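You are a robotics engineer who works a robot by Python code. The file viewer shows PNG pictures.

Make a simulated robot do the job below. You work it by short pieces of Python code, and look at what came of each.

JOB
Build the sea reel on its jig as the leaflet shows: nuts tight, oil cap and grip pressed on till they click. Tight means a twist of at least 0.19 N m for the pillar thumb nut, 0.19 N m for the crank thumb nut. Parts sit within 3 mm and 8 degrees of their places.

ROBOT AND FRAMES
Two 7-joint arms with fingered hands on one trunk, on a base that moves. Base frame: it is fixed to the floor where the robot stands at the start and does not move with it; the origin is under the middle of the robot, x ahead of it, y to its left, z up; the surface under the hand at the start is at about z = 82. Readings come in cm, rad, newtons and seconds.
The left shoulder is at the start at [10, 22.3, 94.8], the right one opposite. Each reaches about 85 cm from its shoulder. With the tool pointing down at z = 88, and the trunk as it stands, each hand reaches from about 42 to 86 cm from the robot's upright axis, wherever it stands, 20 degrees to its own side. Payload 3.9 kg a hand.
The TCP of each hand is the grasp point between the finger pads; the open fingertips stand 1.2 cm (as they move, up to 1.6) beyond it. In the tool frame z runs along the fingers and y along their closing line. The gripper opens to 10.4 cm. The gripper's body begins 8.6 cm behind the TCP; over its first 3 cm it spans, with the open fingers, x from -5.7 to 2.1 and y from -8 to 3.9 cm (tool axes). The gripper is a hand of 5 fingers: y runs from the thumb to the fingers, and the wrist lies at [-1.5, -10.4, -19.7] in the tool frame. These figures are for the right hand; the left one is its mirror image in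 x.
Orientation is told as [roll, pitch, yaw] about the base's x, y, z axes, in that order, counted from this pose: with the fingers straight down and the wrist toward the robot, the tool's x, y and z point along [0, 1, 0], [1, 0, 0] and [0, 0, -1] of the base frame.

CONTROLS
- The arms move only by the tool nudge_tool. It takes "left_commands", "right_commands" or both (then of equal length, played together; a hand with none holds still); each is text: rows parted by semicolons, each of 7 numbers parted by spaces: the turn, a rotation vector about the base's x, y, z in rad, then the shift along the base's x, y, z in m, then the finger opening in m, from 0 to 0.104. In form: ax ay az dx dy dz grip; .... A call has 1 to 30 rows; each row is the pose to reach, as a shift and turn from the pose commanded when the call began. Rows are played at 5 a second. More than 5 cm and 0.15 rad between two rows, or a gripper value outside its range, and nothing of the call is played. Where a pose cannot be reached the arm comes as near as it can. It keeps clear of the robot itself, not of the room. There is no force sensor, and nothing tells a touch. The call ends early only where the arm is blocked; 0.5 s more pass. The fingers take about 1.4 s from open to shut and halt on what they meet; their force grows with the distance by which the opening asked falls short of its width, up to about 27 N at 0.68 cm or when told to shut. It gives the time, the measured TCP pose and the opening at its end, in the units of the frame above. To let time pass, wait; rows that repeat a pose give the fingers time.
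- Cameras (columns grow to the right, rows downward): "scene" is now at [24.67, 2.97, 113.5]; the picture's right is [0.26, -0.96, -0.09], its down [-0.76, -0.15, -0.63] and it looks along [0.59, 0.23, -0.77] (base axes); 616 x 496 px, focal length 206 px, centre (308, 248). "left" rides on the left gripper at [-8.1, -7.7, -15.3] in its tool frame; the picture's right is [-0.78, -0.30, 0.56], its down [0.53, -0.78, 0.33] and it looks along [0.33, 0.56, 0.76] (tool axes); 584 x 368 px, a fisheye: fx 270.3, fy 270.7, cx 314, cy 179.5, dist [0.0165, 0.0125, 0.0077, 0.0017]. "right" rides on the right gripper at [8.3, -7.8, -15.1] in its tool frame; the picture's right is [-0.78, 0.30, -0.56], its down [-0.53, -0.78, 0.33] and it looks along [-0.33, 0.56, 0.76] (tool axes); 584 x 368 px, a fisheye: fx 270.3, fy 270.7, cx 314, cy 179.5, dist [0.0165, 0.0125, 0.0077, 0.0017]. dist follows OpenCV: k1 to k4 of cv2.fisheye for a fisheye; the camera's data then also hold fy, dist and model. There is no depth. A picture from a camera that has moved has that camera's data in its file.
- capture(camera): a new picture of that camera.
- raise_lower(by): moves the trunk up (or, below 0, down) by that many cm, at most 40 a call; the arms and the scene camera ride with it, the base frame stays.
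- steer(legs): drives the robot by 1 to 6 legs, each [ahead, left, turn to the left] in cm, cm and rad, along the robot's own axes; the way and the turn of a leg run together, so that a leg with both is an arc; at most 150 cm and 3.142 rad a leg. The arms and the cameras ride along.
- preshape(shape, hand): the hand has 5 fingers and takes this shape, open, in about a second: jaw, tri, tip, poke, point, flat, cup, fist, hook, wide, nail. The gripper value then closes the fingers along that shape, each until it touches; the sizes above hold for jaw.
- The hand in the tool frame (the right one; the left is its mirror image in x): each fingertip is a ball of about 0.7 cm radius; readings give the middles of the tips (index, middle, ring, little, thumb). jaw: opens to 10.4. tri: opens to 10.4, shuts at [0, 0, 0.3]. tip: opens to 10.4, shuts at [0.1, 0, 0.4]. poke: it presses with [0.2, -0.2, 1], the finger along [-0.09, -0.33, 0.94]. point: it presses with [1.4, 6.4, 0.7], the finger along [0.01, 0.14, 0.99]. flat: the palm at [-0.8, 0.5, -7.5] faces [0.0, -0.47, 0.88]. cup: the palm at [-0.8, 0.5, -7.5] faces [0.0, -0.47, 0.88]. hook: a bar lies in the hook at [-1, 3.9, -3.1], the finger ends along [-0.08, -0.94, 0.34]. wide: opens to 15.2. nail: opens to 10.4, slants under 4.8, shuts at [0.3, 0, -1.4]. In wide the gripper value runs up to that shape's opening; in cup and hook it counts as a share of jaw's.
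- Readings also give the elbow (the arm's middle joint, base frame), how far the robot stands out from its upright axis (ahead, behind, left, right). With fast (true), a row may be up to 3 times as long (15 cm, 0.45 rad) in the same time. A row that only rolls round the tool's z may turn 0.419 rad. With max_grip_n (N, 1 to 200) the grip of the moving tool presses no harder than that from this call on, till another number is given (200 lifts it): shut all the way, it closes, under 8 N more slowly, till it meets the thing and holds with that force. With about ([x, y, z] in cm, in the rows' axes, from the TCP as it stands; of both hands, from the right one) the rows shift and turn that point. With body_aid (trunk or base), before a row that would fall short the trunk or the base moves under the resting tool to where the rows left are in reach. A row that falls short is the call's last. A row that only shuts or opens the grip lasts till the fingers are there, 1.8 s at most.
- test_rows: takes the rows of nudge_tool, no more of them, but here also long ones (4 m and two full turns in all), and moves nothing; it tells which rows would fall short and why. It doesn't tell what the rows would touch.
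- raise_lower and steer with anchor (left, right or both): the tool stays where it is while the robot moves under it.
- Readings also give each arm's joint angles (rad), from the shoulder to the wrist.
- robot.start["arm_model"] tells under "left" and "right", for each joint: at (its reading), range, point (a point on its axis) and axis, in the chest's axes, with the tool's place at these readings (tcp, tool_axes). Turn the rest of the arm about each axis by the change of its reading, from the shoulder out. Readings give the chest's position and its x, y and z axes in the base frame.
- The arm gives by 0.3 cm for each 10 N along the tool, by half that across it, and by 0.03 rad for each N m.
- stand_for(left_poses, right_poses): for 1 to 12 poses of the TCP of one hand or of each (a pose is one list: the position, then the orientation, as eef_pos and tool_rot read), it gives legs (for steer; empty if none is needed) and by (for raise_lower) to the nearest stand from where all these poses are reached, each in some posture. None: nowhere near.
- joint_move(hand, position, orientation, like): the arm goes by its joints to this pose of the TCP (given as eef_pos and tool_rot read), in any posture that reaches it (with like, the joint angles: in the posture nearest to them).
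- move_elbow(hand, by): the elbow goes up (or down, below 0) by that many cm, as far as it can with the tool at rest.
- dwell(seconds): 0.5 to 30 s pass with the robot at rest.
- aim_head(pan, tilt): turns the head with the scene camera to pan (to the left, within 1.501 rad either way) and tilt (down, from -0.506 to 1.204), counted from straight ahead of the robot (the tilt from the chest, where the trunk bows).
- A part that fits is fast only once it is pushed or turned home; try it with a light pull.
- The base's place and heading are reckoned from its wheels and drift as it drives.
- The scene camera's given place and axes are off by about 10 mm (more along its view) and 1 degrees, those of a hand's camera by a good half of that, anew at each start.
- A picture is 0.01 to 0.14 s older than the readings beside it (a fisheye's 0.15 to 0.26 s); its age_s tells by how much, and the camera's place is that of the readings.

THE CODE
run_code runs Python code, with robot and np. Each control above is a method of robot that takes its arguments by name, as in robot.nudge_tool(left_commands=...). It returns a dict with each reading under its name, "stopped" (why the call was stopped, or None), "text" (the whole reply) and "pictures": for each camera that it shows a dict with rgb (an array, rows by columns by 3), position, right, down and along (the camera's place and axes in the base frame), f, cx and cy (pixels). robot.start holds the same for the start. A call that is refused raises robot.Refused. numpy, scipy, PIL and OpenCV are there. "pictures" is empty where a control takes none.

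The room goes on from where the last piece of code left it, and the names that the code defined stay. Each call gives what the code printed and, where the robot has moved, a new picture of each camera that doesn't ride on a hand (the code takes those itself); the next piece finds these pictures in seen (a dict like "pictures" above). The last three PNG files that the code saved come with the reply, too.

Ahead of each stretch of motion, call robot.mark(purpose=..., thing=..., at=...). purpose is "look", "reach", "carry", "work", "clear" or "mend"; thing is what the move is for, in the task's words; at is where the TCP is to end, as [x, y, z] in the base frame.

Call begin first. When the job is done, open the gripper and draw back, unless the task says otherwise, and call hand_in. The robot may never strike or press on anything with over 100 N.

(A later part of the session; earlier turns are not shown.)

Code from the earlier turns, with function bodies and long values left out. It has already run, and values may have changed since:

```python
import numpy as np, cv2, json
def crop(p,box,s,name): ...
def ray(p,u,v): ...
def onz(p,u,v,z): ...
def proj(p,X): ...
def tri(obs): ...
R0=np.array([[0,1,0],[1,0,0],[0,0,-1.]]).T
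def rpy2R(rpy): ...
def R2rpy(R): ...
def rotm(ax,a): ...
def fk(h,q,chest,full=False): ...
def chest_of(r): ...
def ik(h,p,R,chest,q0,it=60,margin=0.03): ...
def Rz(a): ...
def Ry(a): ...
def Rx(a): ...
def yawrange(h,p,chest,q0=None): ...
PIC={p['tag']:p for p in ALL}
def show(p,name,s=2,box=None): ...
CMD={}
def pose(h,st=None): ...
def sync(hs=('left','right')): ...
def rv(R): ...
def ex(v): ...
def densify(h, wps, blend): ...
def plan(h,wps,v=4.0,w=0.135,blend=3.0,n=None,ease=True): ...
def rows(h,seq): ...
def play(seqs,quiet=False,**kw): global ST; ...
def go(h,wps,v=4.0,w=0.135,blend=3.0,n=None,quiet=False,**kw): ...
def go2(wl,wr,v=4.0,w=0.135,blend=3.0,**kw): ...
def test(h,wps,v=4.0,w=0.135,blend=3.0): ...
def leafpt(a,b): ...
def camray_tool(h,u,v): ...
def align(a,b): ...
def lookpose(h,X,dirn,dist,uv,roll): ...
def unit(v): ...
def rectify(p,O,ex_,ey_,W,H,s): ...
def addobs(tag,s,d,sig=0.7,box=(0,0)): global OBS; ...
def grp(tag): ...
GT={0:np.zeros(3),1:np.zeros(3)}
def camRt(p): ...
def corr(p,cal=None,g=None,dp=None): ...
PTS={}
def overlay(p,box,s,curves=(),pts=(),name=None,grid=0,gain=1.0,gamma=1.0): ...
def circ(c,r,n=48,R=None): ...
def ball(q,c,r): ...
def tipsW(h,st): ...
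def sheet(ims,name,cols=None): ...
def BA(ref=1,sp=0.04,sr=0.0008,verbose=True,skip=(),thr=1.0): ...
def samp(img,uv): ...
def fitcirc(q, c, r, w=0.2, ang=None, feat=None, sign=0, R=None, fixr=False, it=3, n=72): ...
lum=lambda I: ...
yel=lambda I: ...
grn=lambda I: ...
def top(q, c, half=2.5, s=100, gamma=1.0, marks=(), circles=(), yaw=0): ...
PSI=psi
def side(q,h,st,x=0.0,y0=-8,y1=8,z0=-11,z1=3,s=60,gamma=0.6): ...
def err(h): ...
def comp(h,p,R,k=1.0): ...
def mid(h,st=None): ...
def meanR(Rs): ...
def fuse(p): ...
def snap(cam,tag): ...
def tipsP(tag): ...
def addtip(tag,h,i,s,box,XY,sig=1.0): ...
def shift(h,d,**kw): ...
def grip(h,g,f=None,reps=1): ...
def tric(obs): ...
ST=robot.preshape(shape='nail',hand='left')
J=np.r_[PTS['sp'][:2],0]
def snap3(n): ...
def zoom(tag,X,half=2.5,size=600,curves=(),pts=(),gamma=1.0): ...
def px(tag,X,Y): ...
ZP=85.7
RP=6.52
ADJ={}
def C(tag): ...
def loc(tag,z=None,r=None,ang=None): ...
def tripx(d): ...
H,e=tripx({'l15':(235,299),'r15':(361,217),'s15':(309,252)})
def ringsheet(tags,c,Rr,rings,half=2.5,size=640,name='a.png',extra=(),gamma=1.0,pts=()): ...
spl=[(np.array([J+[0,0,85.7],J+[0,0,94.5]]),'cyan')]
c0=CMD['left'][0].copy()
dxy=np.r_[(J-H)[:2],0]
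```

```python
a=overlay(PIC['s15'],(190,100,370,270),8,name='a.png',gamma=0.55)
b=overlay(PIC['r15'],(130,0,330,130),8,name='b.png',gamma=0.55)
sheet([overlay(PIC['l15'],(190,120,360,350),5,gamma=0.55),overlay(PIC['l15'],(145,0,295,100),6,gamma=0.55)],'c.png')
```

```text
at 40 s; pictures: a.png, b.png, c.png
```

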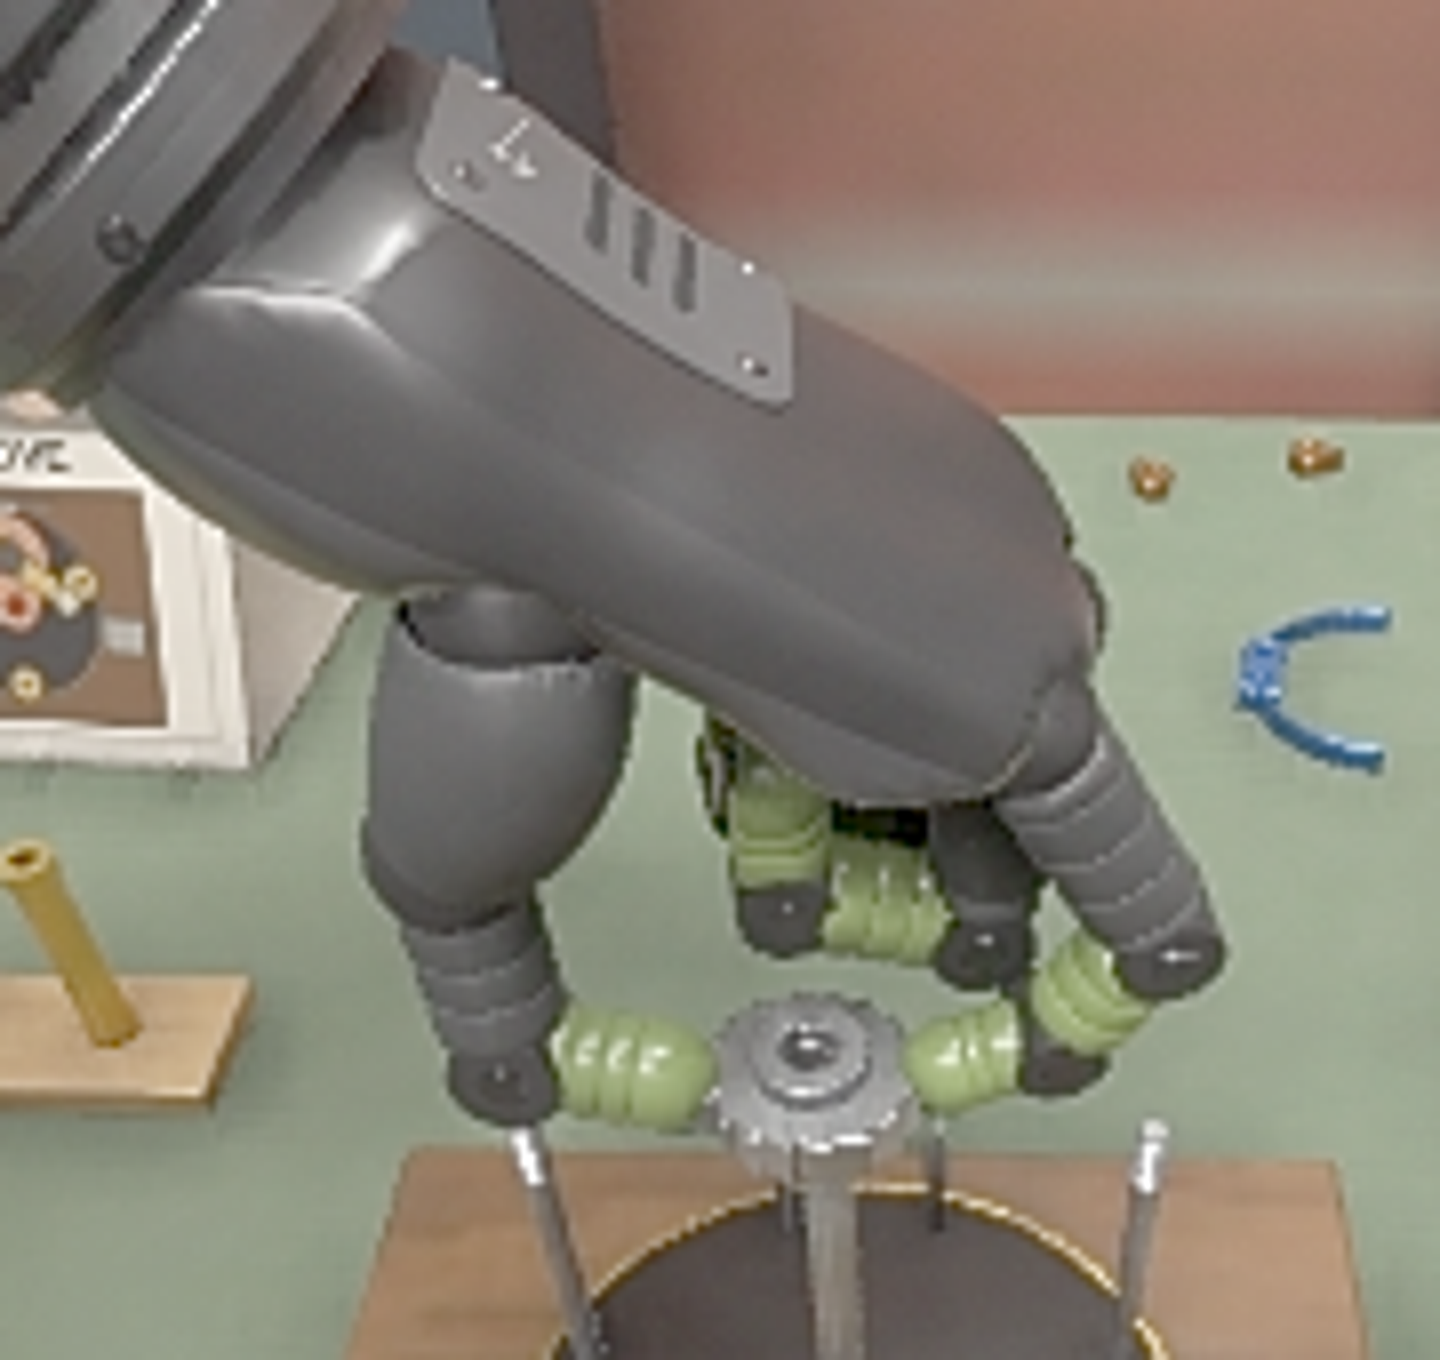

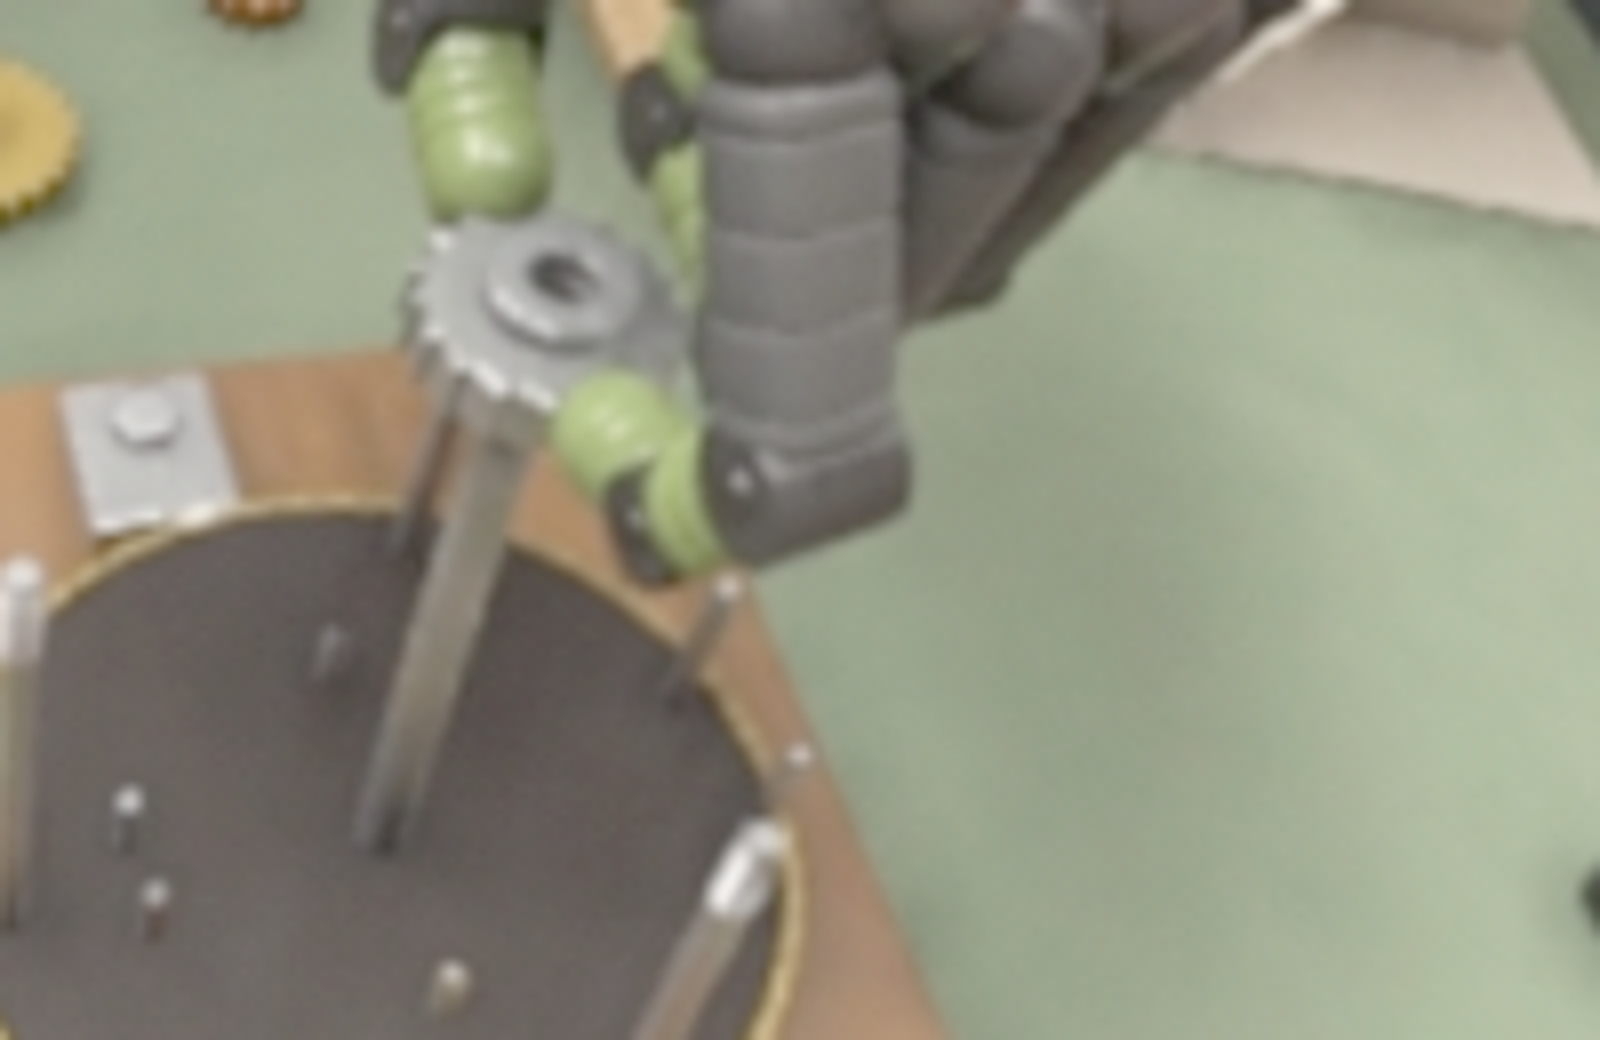

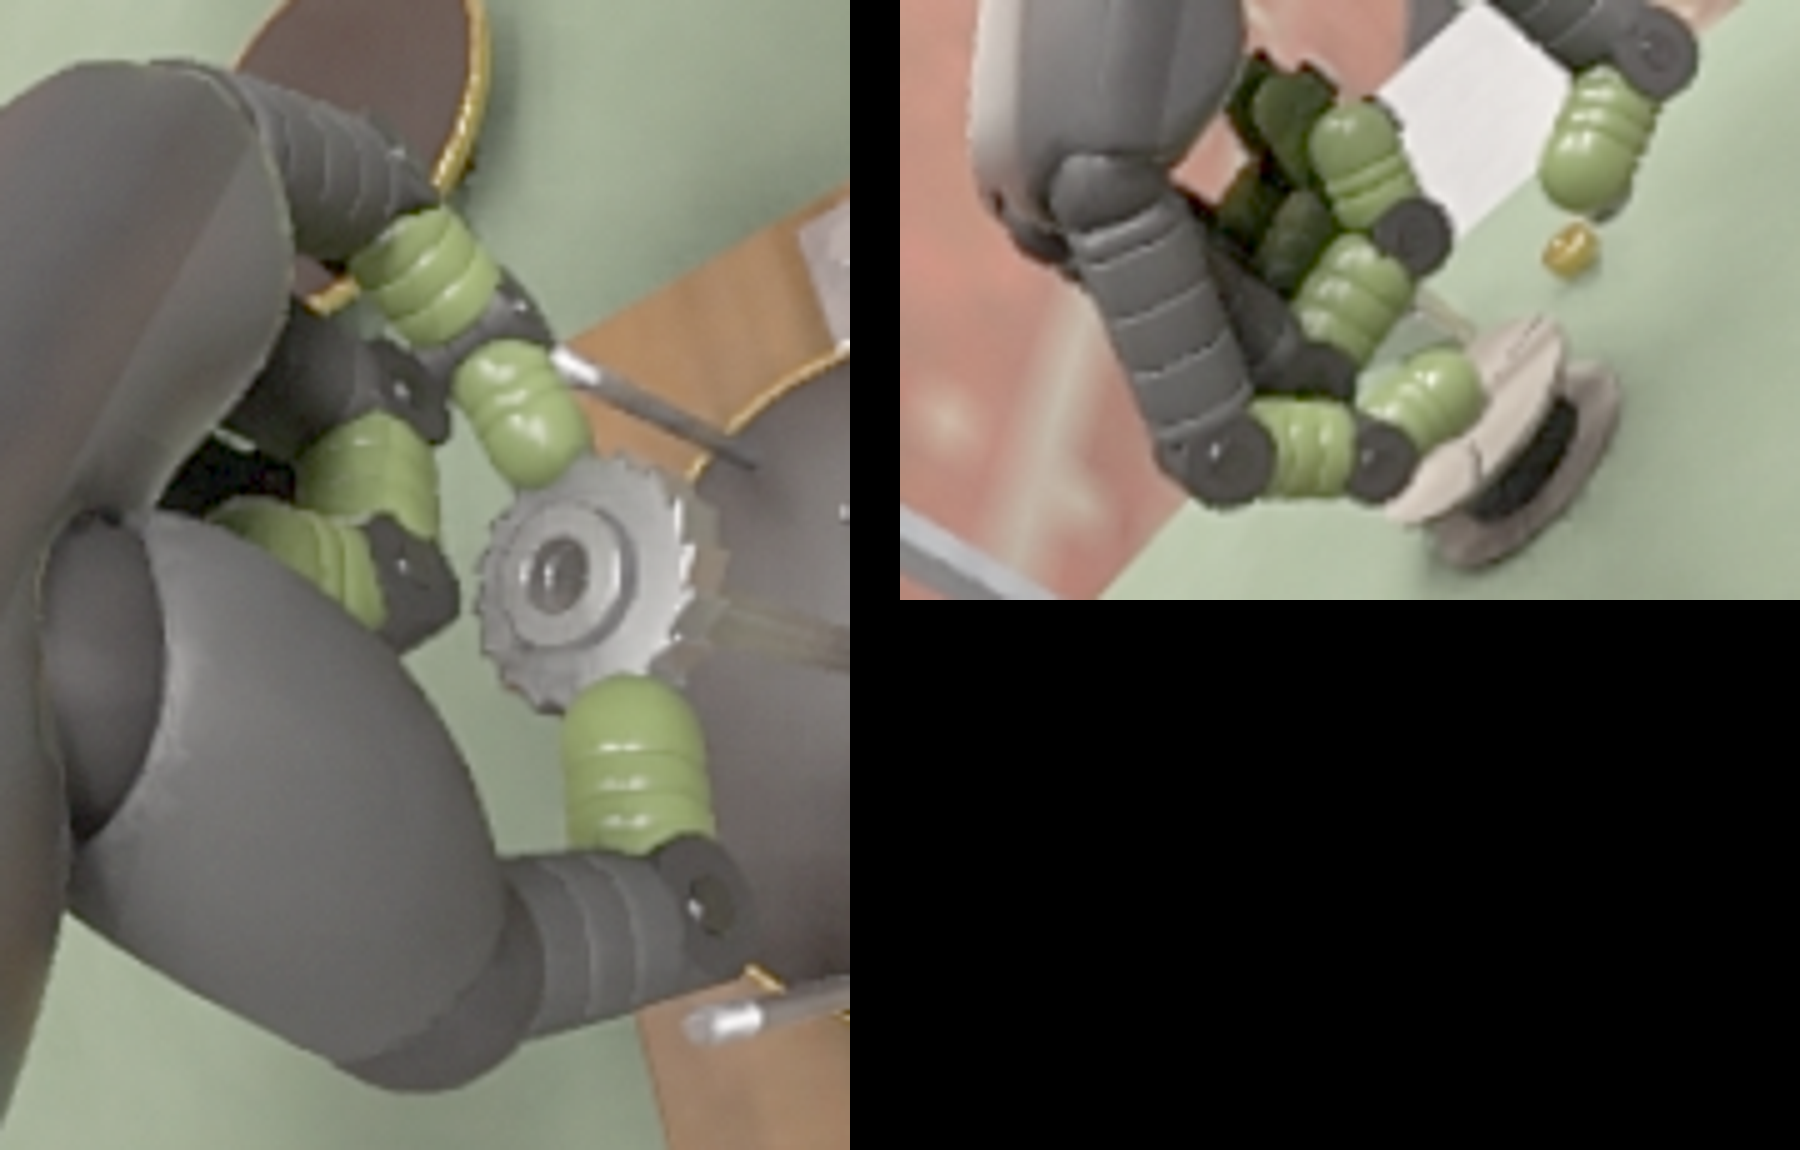

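```python
bx={'s15':(8,(190,100)),'r15':(8,(130,0)),'l15':(5,(190,120))}
def trib(d,bx): return tri([(C(t),bx[t][1][0]+x/bx[t][0]-.5,bx[t][1][1]+y/bx[t][0]-.5) for t,(x,y) in d.items()])
pm,Rm=PIC['l15']['tool']; pm=pm+ADJ['l15']
for n,d in dict(iPIP=dict(s15=(1172,957),r15=(741,483),l15=(398,153)),iDIP=dict(r15=(636,519),l15=(520,305)),mPIP=dict(s15=(986,940),l15=(401,390)),mDIP=dict(s15=(786,908),r15=(658,112),l15=(403,565)),tIP=dict(s15=(502,1082),r15=(400,18),l15=(705,905)),iMCP=dict(s15=(1040,730),r15=(790,10)),tB=dict(s15=(500,625),l15=(140,680)),tMCP=dict(s15=(458,850),l15=(435,965)),
    tTip=dict(s15=(655,1075),r15=(483,155),l15=(634,745)),iTip=dict(s15=(955,1062),r15=(610,428),l15=(530,425))).items():
    X,e=trib(d,bx); print(n,Rm.T@(X-pm),np.round(e,1).tolist())
print(PIC['l15']['st']['left_fingertips'])
bx={'s4':(6,(410,150)),'l15':(6,(145,0)),'r4':(6,(250,150))}
pm,Rm=PIC['r15']['tool']
for n,d in dict(iPIP=dict(s4=(117,150),l15=(317,455)),iDIP=dict(s4=(125,287),l15=(470,460)),mDIP=dict(s4=(383,292),l15=(513,238),r4=(526,430)),tIP=dict(s4=(610,528),l15=(748,48),r4=(240,848))).items():
    X,e=trib(d,bx); print(n,Rm.T@(X-pm),np.round(e,1).tolist())
# pawls and spring from earlier pictures
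sheet([top(C(t),X,2,100) for X in (PTS['pw1']+[0,0,.4],PTS['pw2']+[0,0,.4]) for t in ('l0','r0','r1','l5')],'a.png',4)
print(PTS['pw1'],PTS['pw2'])
```

```text
iPIP [-1.09  4.94 -3.95] [[-0.0, -0.1], [-0.4, 0.3], [-0.3, 0.1]]
iDIP [-0.9   3.55 -1.82] [[-0.2, 0.1], [-0.3, 0.1]]
mPIP [ 0.39  2.6  -3.06] [[-0.1, 0.2], [-0.5, -0.1]]
mDIP [ 0.2  -0.18 -4.09] [[-0.0, -0.2], [-0.3, 0.2], [-0.3, 0.1]]
tIP [-0.85 -4.35 -2.15] [[-0.2, -0.4], [-0.5, 0.5], [-0.4, -0.1]]
iMCP [-1.32  2.95 -7.92] [[-0.3, -1.3], [-1.2, 1.2]]
tB [-1.23 -2.87 -9.2 ] [[-0.2, 1.9], [-4.6, -0.6]]
tMCP [ 0.33 -4.41 -5.13] [[-0.4, 0.9], [-2.2, -0.5]]
tTip [-0.39 -2.3  -1.66] [[-0.2, -0.6], [-0.6, 0.6], [-0.2, -0.0]]
iTip [-0.43  2.07 -1.56] [[-0.2, -0.4], [0.2, 0.2], [0.9, -0.3]]
[[-0.31, 1.99, -1.44], [0.89, -0.23, -5.66], [2.47, -0.49, -6.43], [3.71, -0.58, -6.94], [-0.24, -2.17, -1.51]]
iPIP [ 0.72  5.09 -3.91] [[0.1, -0.5], [0.5, 0.1]]
iDIP [ 0.68  3.79 -1.67] [[0.2, -0.9], [1.0, 0.2]]
mDIP [-0.37  0.32 -3.02] [[-1.3, 0.4], [-0.5, -0.7], [0.1, 0.9]]
tIP [ 0.59 -4.55 -1.95] [[0.1, -0.2], [0.5, -0.0], [0.5, -0.3]]
[83.25 31.8  82.58] [86.01 25.63 82.63]
at 40 s; pictures: a.png
```

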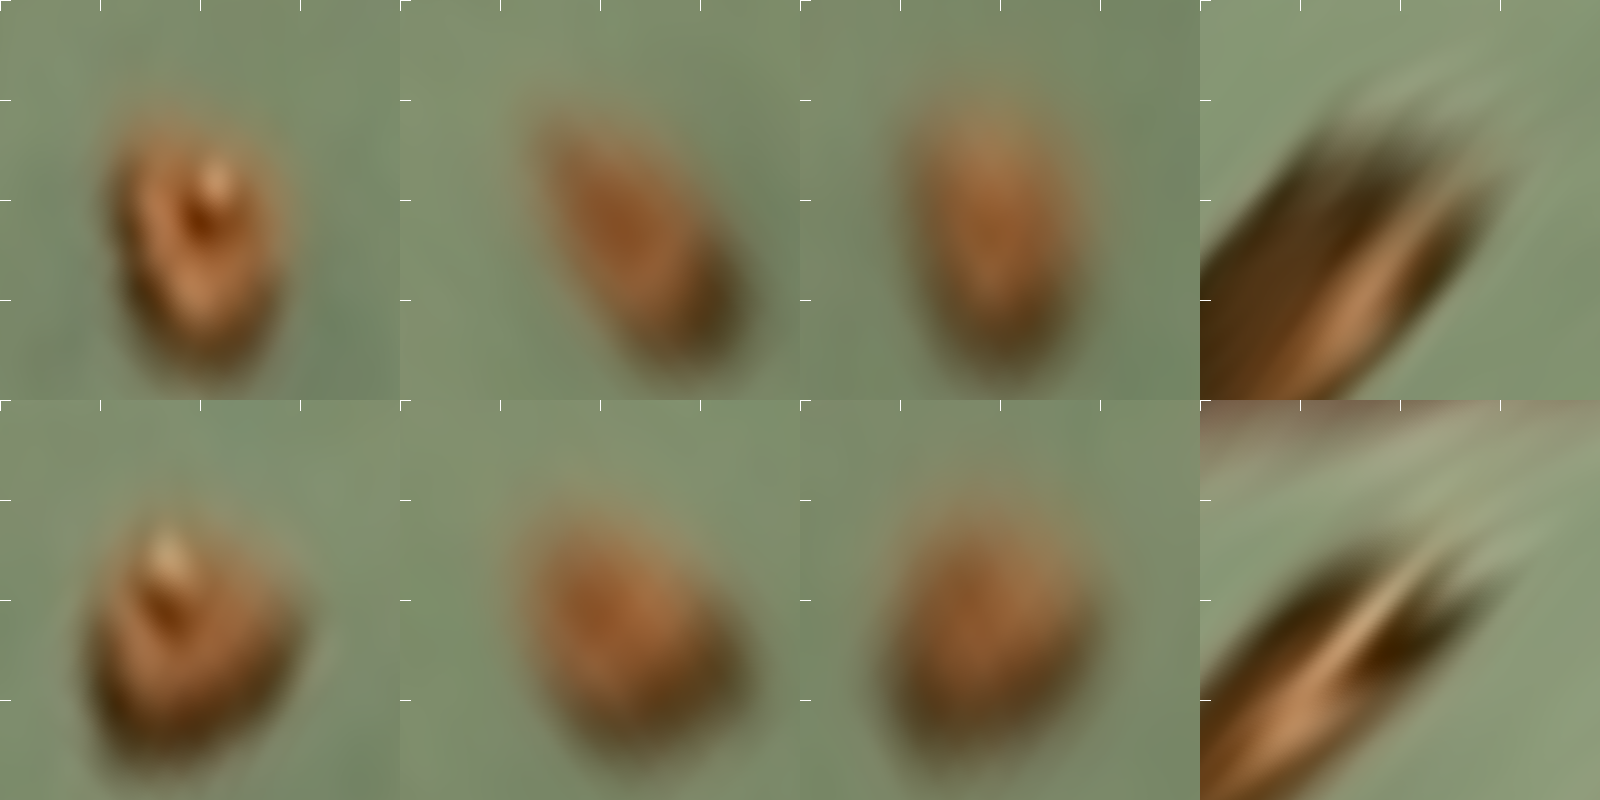

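```python
def two_link(A,B,l1,l2,sgn):
    A=np.array(A,float);B=np.array(B,float); d=np.linalg.norm(B-A); d=min(d,l1+l2-1e-3); u=unit(B-A)
    a=(l1*l1-l2*l2+d*d)/(2*d); hgt=np.sqrt(max(l1*l1-a*a,0)); n=np.array([0,sgn,0.]); n=unit(n-(n@u)*u)
    return A+a*u+hgt*n
def handcaps(h,shape,gap,closed=True):
    g=gap/2; caps=[]
    iM=np.array([0.8,2.95,-7.9]); tB=np.array([0.9,-2.9,-9.2])
    if shape=='nail' and gap<4.8:
        it=np.array([0.3,g+0.7,-1.42]); iD=it+[-0.05,1.5,-0.4]; tt=np.array([0.28,-g-0.85,-1.5]); tI=tt+[-0.2,-2.2,-0.6]
    else:
        it=np.array([0.6 if shape in('jaw','tri') else 0.03,g+0.68,0.42]); a=np.radians(np.interp(gap,[0,5,10.4],[32,20,0]))
        iD=it+1.53*np.array([0,np.sin(a),-np.cos(a)]); tt=np.array([0,-g-0.78,0.28]); a=np.radians(np.interp(gap,[0,5,10.4],[32,24,0])); tI=tt+2.35*np.array([0,-np.sin(a),-np.cos(a)])
    iP=two_link(iM,iD,4.45,2.5,1)
    tM=two_link(tB,tI,4.3,3.1,-1); tM[0]=tI[0]+0.1
    caps+=[('itip',it,iD,0.7),('imid',iD,iP,0.78),('iprox',iP,iM,0.88),('ttip',tt,tI,0.84),('tprox',tI,tM,0.9),('tmeta',tM,tB,1.35)]
    for k,(nm,x,xm,dz) in enumerate((('m',-0.88,-1.15,0),('r',-2.5,-3.0,-0.8),('l',-3.7,-4.8,-1.5))):
        M=np.array([xm,3.0-0.2*k,-7.9-0.25*k])
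        if shape=='jaw' or (shape=='tri' and k==0):
            t=np.array([[-1.1,g+0.7,0.4],[-2.75,g+0.8,0],[-4.25,g*0.9+1.0,-1.2-0.07*gap]][k]); a=np.radians(np.interp(gap,[0,5,10.4],[32,20,0]))
            D=t+1.53*np.array([0,np.sin(a),-np.cos(a)]); Pp=two_link(M,D,[4.8,4.5,3.6][k],[2.7,2.6,2.0][k],1)
        else:
            t=np.array([x,-0.3-0.25*k,(-5.66 if closed else -4.65)+dz]); D=np.array([x,(-0.2 if closed else 0.2)-0.05*k,(-4.05 if closed else -3.0)+dz]); Pp=np.array([(x+xm)/2,(2.6 if closed else 2.9)-0.35*k,-3.08+[0,-0.55,-1.6][k]])
        caps+=[(nm+'tip',t,D,0.72),(nm+'mid',D,Pp,0.78),(nm+'prox',Pp,M,0.85)]
    for x,xw in ((0.3,0.3),(-1.2,-1.0),(-2.8,-2.3),(-4.3,-3.4)):
        caps.append(('palm',np.array([x,1.7,-8.2]),np.array([xw,-5.5,-13.2]),1.5))
    caps.append(('wrist',np.array([-1.5,-8.0,-16.3]),np.array([-1.5,-11,-20.5]),4.2))
    caps.append(('cam',np.array([8.8,-8.5,-16.5]),np.array([3,-11,-19]),2.6))
    if h=='left': caps=[(n,a*[-1,1,1],b*[-1,1,1],r) for n,a,b,r in caps]
    return caps
def caps_pts(caps,step=0.3):
    P_=[];R_=[];N_=[]
    for n,a,b,r in caps:
        k=max(2,int(np.linalg.norm(b-a)/step)+1)
        for s in np.linspace(0,1,k): P_.append(a+s*(b-a));R_.append(r);N_.append(n)
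    return np.array(P_),np.array(R_),N_
# obstacles as upright cylinders in the jig frame: name,x,y,r,z0,z1
OBST=[('spindle',0,0,0.4,85,94.5),('stL',2,5.45,0.3,85,93),('stR',2,-5.45,0.3,85,93),('stF',-5.8,0,0.3,85,93),('fL',5.58,1.6,0.2,85,88.6),('fR',5.58,-1.6,0.2,85,88.6),('sgL',-3.8,0.8,0.2,85,86.7),('sgR',-3.8,-0.8,0.2,85,86.7),('ratch',0,0,1.6,85,86.45),('plate',0,0,6.8,80,85.7),('board',0,0,13,80,84.75)]
def clear(cp,p,R,obst,skip=(),top=1):
    X=p+cp[0]@R.T; out=[]
    for n,x,y,r,z0,z1 in obst:
        if n in skip: continue
        dr=np.hypot(X[:,0]-x,X[:,1]-y)-r; dz=np.maximum(X[:,2]-z1,z0-X[:,2])
        d=np.where((dr>0)&(dz>0),np.hypot(dr,dz),np.maximum(dr,dz))-cp[1]
        i=d.argmin(); out.append((round(float(d[i]),2),n,cp[2][i]))
    return sorted(out)[:top]
def drawhand(tag,h,shape,gap,box,s,closed=True,pose_=None):
    q=C(tag); pm,Rm=pose_ or pose(h,PIC[tag]['st']); cp=caps_pts(handcaps(h,shape,gap,closed),0.9)
    return overlay(q,box,s,[(ball(q,pm+Rm@c,r),'cyan') for c,r,n in zip(*cp) if n not in('cam','wrist')],gamma=0.6)
sheet([drawhand('s15','left','nail',2.6,(190,100,370,270),5),drawhand('l15','left','nail',2.6,(150,110,360,350),4),drawhand('l9','left','tip',2.7,(150,110,360,350),4),drawhand('l10','left','tip',0,(150,110,360,350),4)],'a.png',2)
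for shape,pc in (('nail',np.array([0.3,-0.07,-1.46])),('tip',np.array([0,-0.05,0.35]))):
  for h in ('right','left'):
    cp=caps_pts(handcaps(h,shape,1.3)); pcc=pc*([-1,1,1] if h=='left' else 1)
    print(shape,h)
    for roll in (-45,-30,-15,0,15,30,45):
        row=[]
        for yaw in range(-180,180,15):
            R=Rz(np.radians(yaw))@Rx(np.radians(roll))@R0
            c=clear(cp,np.array([0,-3.1,86.65])-R@pcc,R,OBST,skip=('plate',) if abs(roll)<31 else ())[0]
            if c[0]>-0.25: row.append((yaw,c[0],c[1],c[2]))
        print('  ',roll,row)
```

```text
nail right
   -45 [(-180, 0.15, 'plate', 'ttip'), (-165, 0.15, 'plate', 'ttip'), (-150, -0.13, 'stR', 'palm'), (165, 0.13, 'stR', 'tmeta')]
   -30 [(-180, 0.0, 'stR', 'tmeta'), (-165, 0.05, 'stR', 'palm'), (165, -0.21, 'stR', 'tmeta')]
   -15 [(-135, -0.23, 'stR', 'palm')]
   0 []
   15 []
   30 []
   45 []
nail left
   -45 [(-165, -0.18, 'plate', 'rprox')]
   -30 [(-165, 0.05, 'stR', 'palm')]
   -15 [(-180, -0.09, 'stR', 'tmeta'), (-165, 0.01, 'stR', 'palm')]
   0 [(-180, 0.57, 'stR', 'rtip'), (-165, -0.18, 'stR', 'rtip'), (165, 0.48, 'stR', 'ttip')]
   15 []
   30 []
   45 []
tip right
   -45 [(-165, -0.14, 'stR', 'rtip'), (135, 0.02, 'ratch', 'itip')]
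   -30 [(-165, -0.23, 'stR', 'tmeta'), (-150, -0.17, 'stR', 'mtip'), (-135, -0.05, 'stR', 'mtip'), (135, -0.24, 'stR', 'tprox')]
   -15 [(-165, -0.08, 'spindle', 'lmid'), (-150, 0.21, 'spindle', 'ltip'), (-135, -0.04, 'ratch', 'ttip')]
   0 [(-150, -0.05, 'spindle', 'rtip'), (-135, -0.05, 'ratch', 'ttip')]
   15 [(-150, -0.06, 'stF', 'rprox'), (15, -0.21, 'stR', 'mmid')]
   30 [(-45, -0.06, 'stR', 'imid')]
   45 [(-165, -0.19, 'spindle', 'mmid'), (-45, -0.02, 'ratch', 'ttip')]
tip left
   -45 [(-165, 0.02, 'stR', 'tmeta'), (135, -0.01, 'ratch', 'itip')]
   -30 [(-165, -0.22, 'stR', 'tmeta'), (135, -0.24, 'stR', 'tprox')]
   -15 [(-165, 0.12, 'stR', 'mtip'), (-30, -0.01, 'spindle', 'tmeta')]
   0 [(-180, 0.55, 'stR', 'rtip'), (-165, -0.08, 'stR', 'rtip'), (165, 0.21, 'stR', 'tmeta')]
   15 [(-165, -0.01, 'spindle', 'palm')]
   30 [(-165, -0.19, 'spindle', 'mtip'), (15, 0.09, 'stR', 'iprox'), (30, 0.11, 'stR', 'mtip'), (45, -0.2, 'spindle', 'lprox')]
   45 [(-45, -0.16, 'stR', 'rprox')]
at 40 s; pictures: a.png
```

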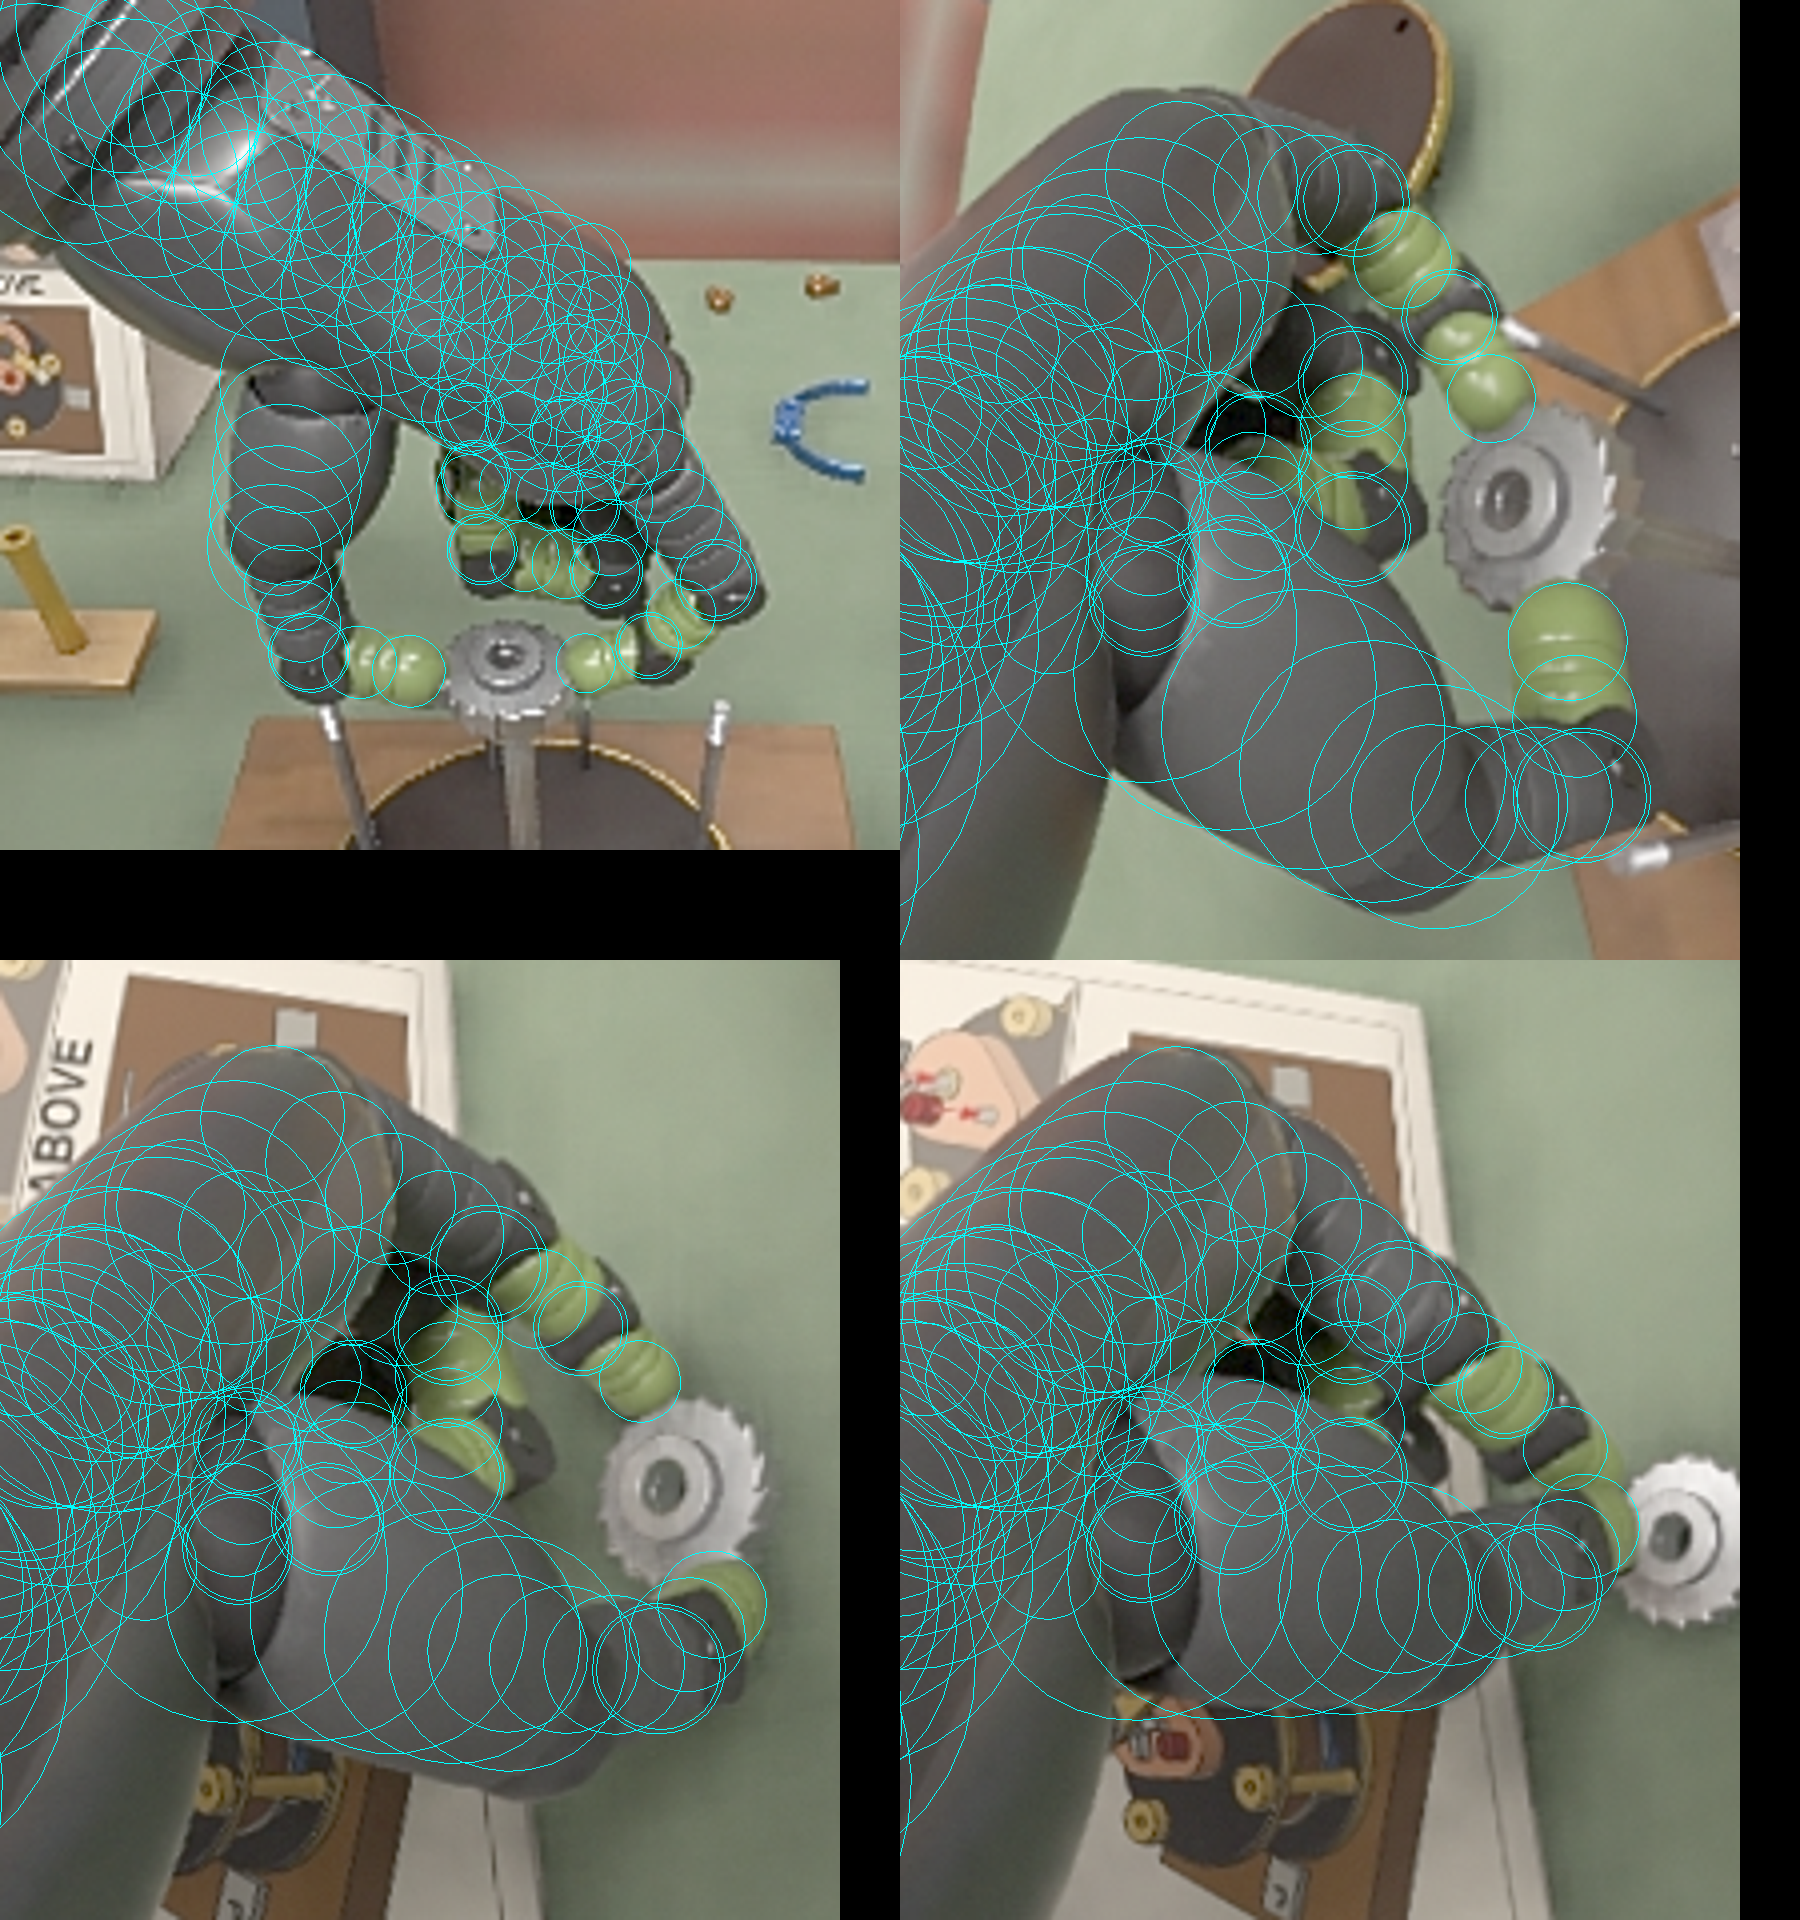

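```python
sheet([overlay(PIC['l17'],(440,0,584,368),3,gamma=0.6),overlay(PIC['r17'],(0,0,144,368),3,gamma=0.6),overlay(PIC['r1'],(0,200,144,368),4,gamma=0.6)],'a.png')
print(ST['text'])
def JW(x,y,z): return J+Rz(PSI)@np.array([x,y,0])+[0,0,z]
def RJ(yaw): return rpy2R([0,0,PSI+np.radians(yaw)])
def testturn(h,p,yaws):
    wps=[]; p0=CMD[h][0]
    for y in yaws: wps.append((p,rpy2R([0,0,y])))
    return wps
print(test('left',[(JW(0,0,98),),(JW(0,-3.1,98),RJ(0)),(None,RJ(90)),(None,RJ(175)),(JW(0,-3.1,85.2),)]))
print(robot.stand_for(left_poses=[[86,25.6,81.3,0,0,-0.09]]))
print(robot.stand_for(right_poses=[[83.2,31.8,81.3,0,0,1.57]]))
print(robot.stand_for(left_poses=[[86,25.6,81.3,0,0,-0.09]],right_poses=[[83.2,31.8,81.3,0,0,1.57]]))
```

```text
time_s: 40.1
left_eef_pos: [37.65, 33.37, 92.1]
left_tool_rot: [-0.002, -0.004, -1.304]
left_finger_gap: 4.05
left_shape: nail
left_fingertips: [[-0.15, 2.72, -1.41], [0.92, -0.41, -4.77], [2.43, -0.74, -5.56], [3.68, -0.71, -6.32], [-0.1, -2.83, -1.46]]
left_joint angles: [2.269, 0.695, -1.431, 1.984, 2.066, -1.145, -0.119]
left_elbow: [23.72, 70.67, 104.3]
right_eef_pos: [40.87, 14.74, 98.18]
right_tool_rot: [-0.001, 0.003, 0.801]
right_finger_gap: 2.98
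right_shape: nail
right_fingertips: [[0.19, 2.18, -1.28], [-0.8, -0.44, -4.63], [-2.56, -0.69, -5.51], [-3.6, -0.79, -6.22], [0.2, -2.28, -1.48]]
right_joint angles: [2.309, 0.993, -1.154, 2.128, -1.319, 1.536, -2.522]
right_elbow: [31.45, -20.01, 103.12]
left joints allow a turn about the tool's z of: [2.793, -3.665]
trunk travel left (down, up): [-9.0, 30.2]
robot x, y, heading: [-3.55, 23.61, 0.166]
stands out: [48.9, 44.9, 48.4, 56.0]
chest position: [2.6, 24.65, 95.89]
chest axes: [[0.9339, 0.1541, -0.3227], [-0.1627, 0.9867, 0.0005], [0.3185, 0.052, 0.9465]]
head pan, tilt: [-0.002, 0.55]
left hand would fall short: row 20, 21, 22, 23, 24, 25, 26, 27 (row 20: joint 5, 6 at its end (1 is at the shoulder); short by 0.2 cm and 1.204 rad; another posture of the arm reaches the last pose; with body_aid the robot looks for a place from which the rows are in reach)
left fingertips at the last pose, as now bent (base frame): [[35.0, 30.2, 86.7], [38.2, 29.3, 90.1], [38.6, 27.7, 90.9], [38.7, 26.5, 91.6], [40.5, 30.5, 86.8]]
{'stopped': None, 'text': 'legs: [[7.5, -7.5, 0.0], [0.0, 0.0, -1.047]]\nby: 10.0', 'legs': [[7.5, -7.5, 0.0], [0.0, 0.0, -1.047]], 'by': 10.0, 'pictures': {}}
{'stopped': None, 'text': 'legs: [[7.5, -7.5, 0.0], [0.0, 0.0, 1.047]]\nby: 10.0', 'legs': [[7.5, -7.5, 0.0], [0.0, 0.0, 1.047]], 'by': 10.0, 'pictures': {}}
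{'stopped': None, 'text': 'legs: None\nby: None', 'legs': None, 'by': None, 'pictures': {}}
at 40 s; pictures: scene, a.png
```

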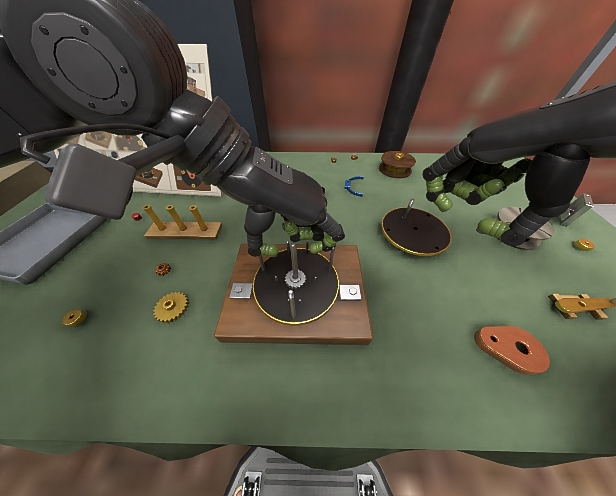

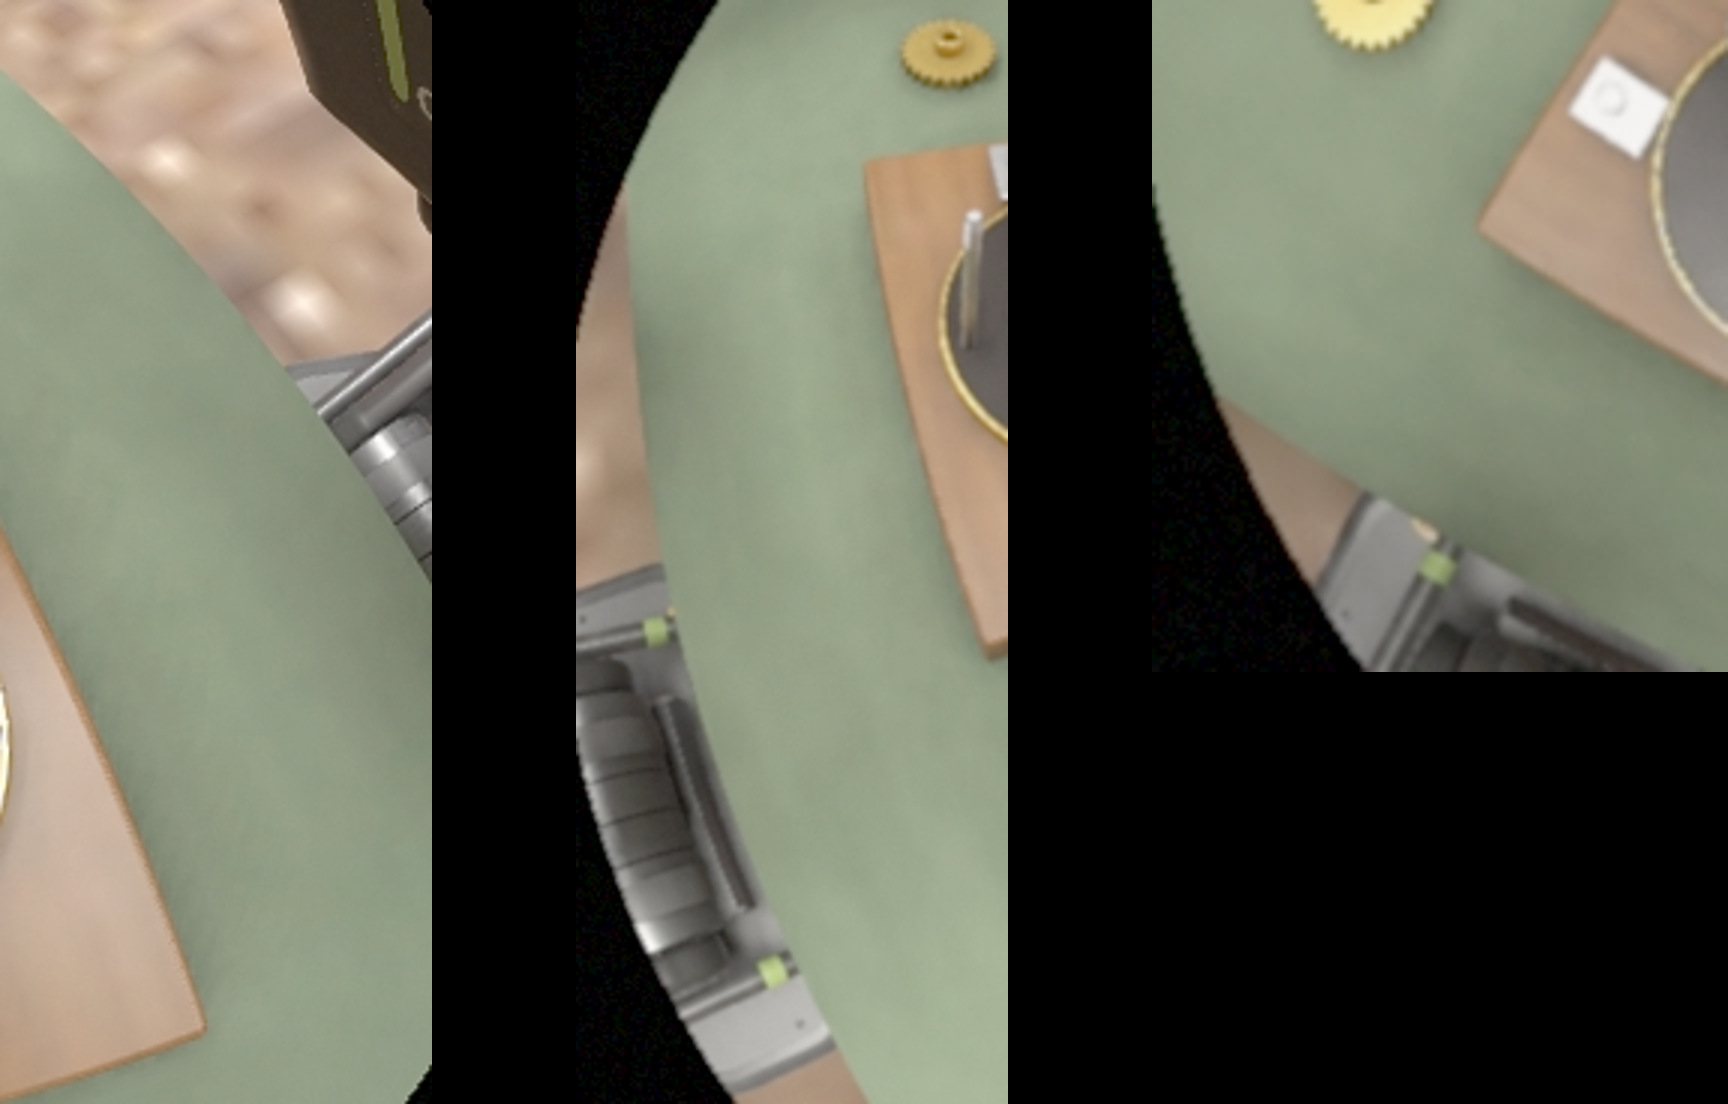

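```python
print(test('left',[(JW(0,0,98),),(JW(0,-3.1,98),RJ(-130)),(None,RJ(-185)),(JW(0,-3.1,85.2),)]))
bx_,by_,bh=ST['robot x, y, heading']
def BW(x,y,z): return np.array([bx_,by_,0])+Rz(bh)@np.array([x,y,0])+[0,0,z]
for x in (78,82,86,90,94,98,102):
    r=robot.stand_for(left_poses=[list(BW(x,22,81.3))+[0,0,bh]],right_poses=[list(BW(x,-22,81.3))+[0,0,bh]]); print(x,r['legs'],r['by'])
q=C('l17'); d=ray(q,544,30.7); o=q['position']
for s in (25,30,35,40,45): print(s,Rz(-bh)@(o+s*d-[bx_,by_,0]))
d=ray(q,584,72)
for s in (25,30,35,40,45): print(s,Rz(-bh)@(o+s*d-[bx_,by_,0]))
q=C('s17')
for u,v in ((100,441),(300,445),(500,448)): print(Rz(-bh)@(onz(q,u,v,82)-[bx_,by_,0]))
for n in ('pw1','pw2','spool','sp'): print(n,Rz(-bh)@(PTS[n]-[bx_,by_,0]))
```

```text
every row is in reach
left fingertips at the last pose, as now bent (base frame): [[35.0, 30.2, 86.7], [38.2, 29.3, 90.1], [38.6, 27.7, 90.9], [38.7, 26.5, 91.6], [40.5, 30.5, 86.8]]
78 [[7.5, 0.0, 0.0]] 0.0
82 [[15.0, 0.0, 0.0]] 10.0
86 [[15.0, 0.0, 0.0]] 10.0
90 [[15.0, 0.0, 0.0]] 10.0
94 None None
98 None None
102 None None
25 [20.11 -4.2  89.84]
30 [17.37 -6.74 86.53]
35 [14.63 -9.29 83.21]
40 [ 11.88 -11.83  79.89]
45 [  9.14 -14.38  76.58]
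25 [19.21 -0.32 88.18]
30 [16.28 -2.1  84.53]
35 [13.36 -3.87 80.88]
40 [10.44 -5.64 77.23]
45 [ 7.51 -7.41 73.58]
[22.67 24.28 82.  ]
[22.69  1.46 82.  ]
[ 22.8  -21.04  82.  ]
pw1 [86.96 -6.27 82.58]
pw2 [ 88.66 -12.81  82.63]
spool [ 82.43 -24.12  86.28]
sp [41.88  2.83 94.49]
at 40 s; pictures: scene
```

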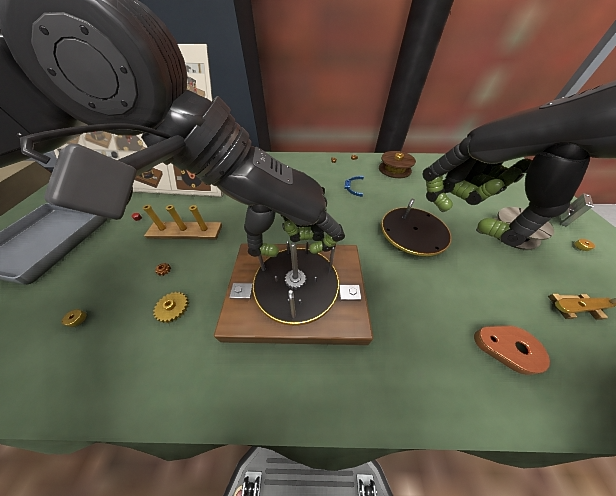

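```python
robot.mark(purpose='clear',thing='ratchet wheel',at=[41,37,97])
p0=CMD['left'][0]
go('left',[(p0+[0,0,4.2],None,3.9),(p0+[5,3,5],rpy2R([0,0,-0.7]),2.6)],blend=1.5)
robot.mark(purpose='reach',thing='pawls',at=[86,25.6,81.3])
ST=robot.raise_lower(by=10); print(ST['text']); sync()
```

```text
left t=42.1 pos [42.59 36.38 97.03] err [-0.05 -0.08  0.13] rerr [-0.07 -0.17 -0.34] gap 2.68
time_s: 43.8
left_eef_pos: [42.59, 36.35, 106.86]
left_tool_rot: [-0.002, -0.001, -0.703]
left_finger_gap: 2.6
left_shape: nail
left_fingertips: [[-0.22, 2.14, -1.37], [0.93, -0.44, -4.66], [2.49, -0.62, -5.51], [3.52, -0.83, -6.27], [-0.16, -1.96, -1.49]]
left_joint angles: [1.822, 0.557, -1.037, 1.778, 1.546, -1.522, 0.377]
left_elbow: [23.09, 66.83, 110.44]
right_eef_pos: [40.96, 14.74, 108.12]
right_tool_rot: [0.002, 0.002, 0.798]
right_finger_gap: 2.98
right_shape: nail
right_fingertips: [[0.19, 2.18, -1.28], [-0.8, -0.44, -4.63], [-2.56, -0.69, -5.51], [-3.6, -0.79, -6.22], [0.2, -2.28, -1.48]]
right_joint angles: [1.759, 0.85, -0.829, 2.033, -1.541, 1.7, -2.597]
right_elbow: [31.5, -17.05, 108.79]
trunk travel left (down, up): [-19.0, 20.2]
robot x, y, heading: [-3.55, 23.61, 0.166]
stands out: [54.2, 41.9, 45.7, 53.8]
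chest position: [-2.28, 23.85, 107.15]
chest axes: [[0.9755, 0.1609, -0.1499], [-0.1627, 0.9867, 0.0006], [0.148, 0.0238, 0.9887]]
head pan, tilt: [-0.002, 0.55]
at 44 s; pictures: scene
```

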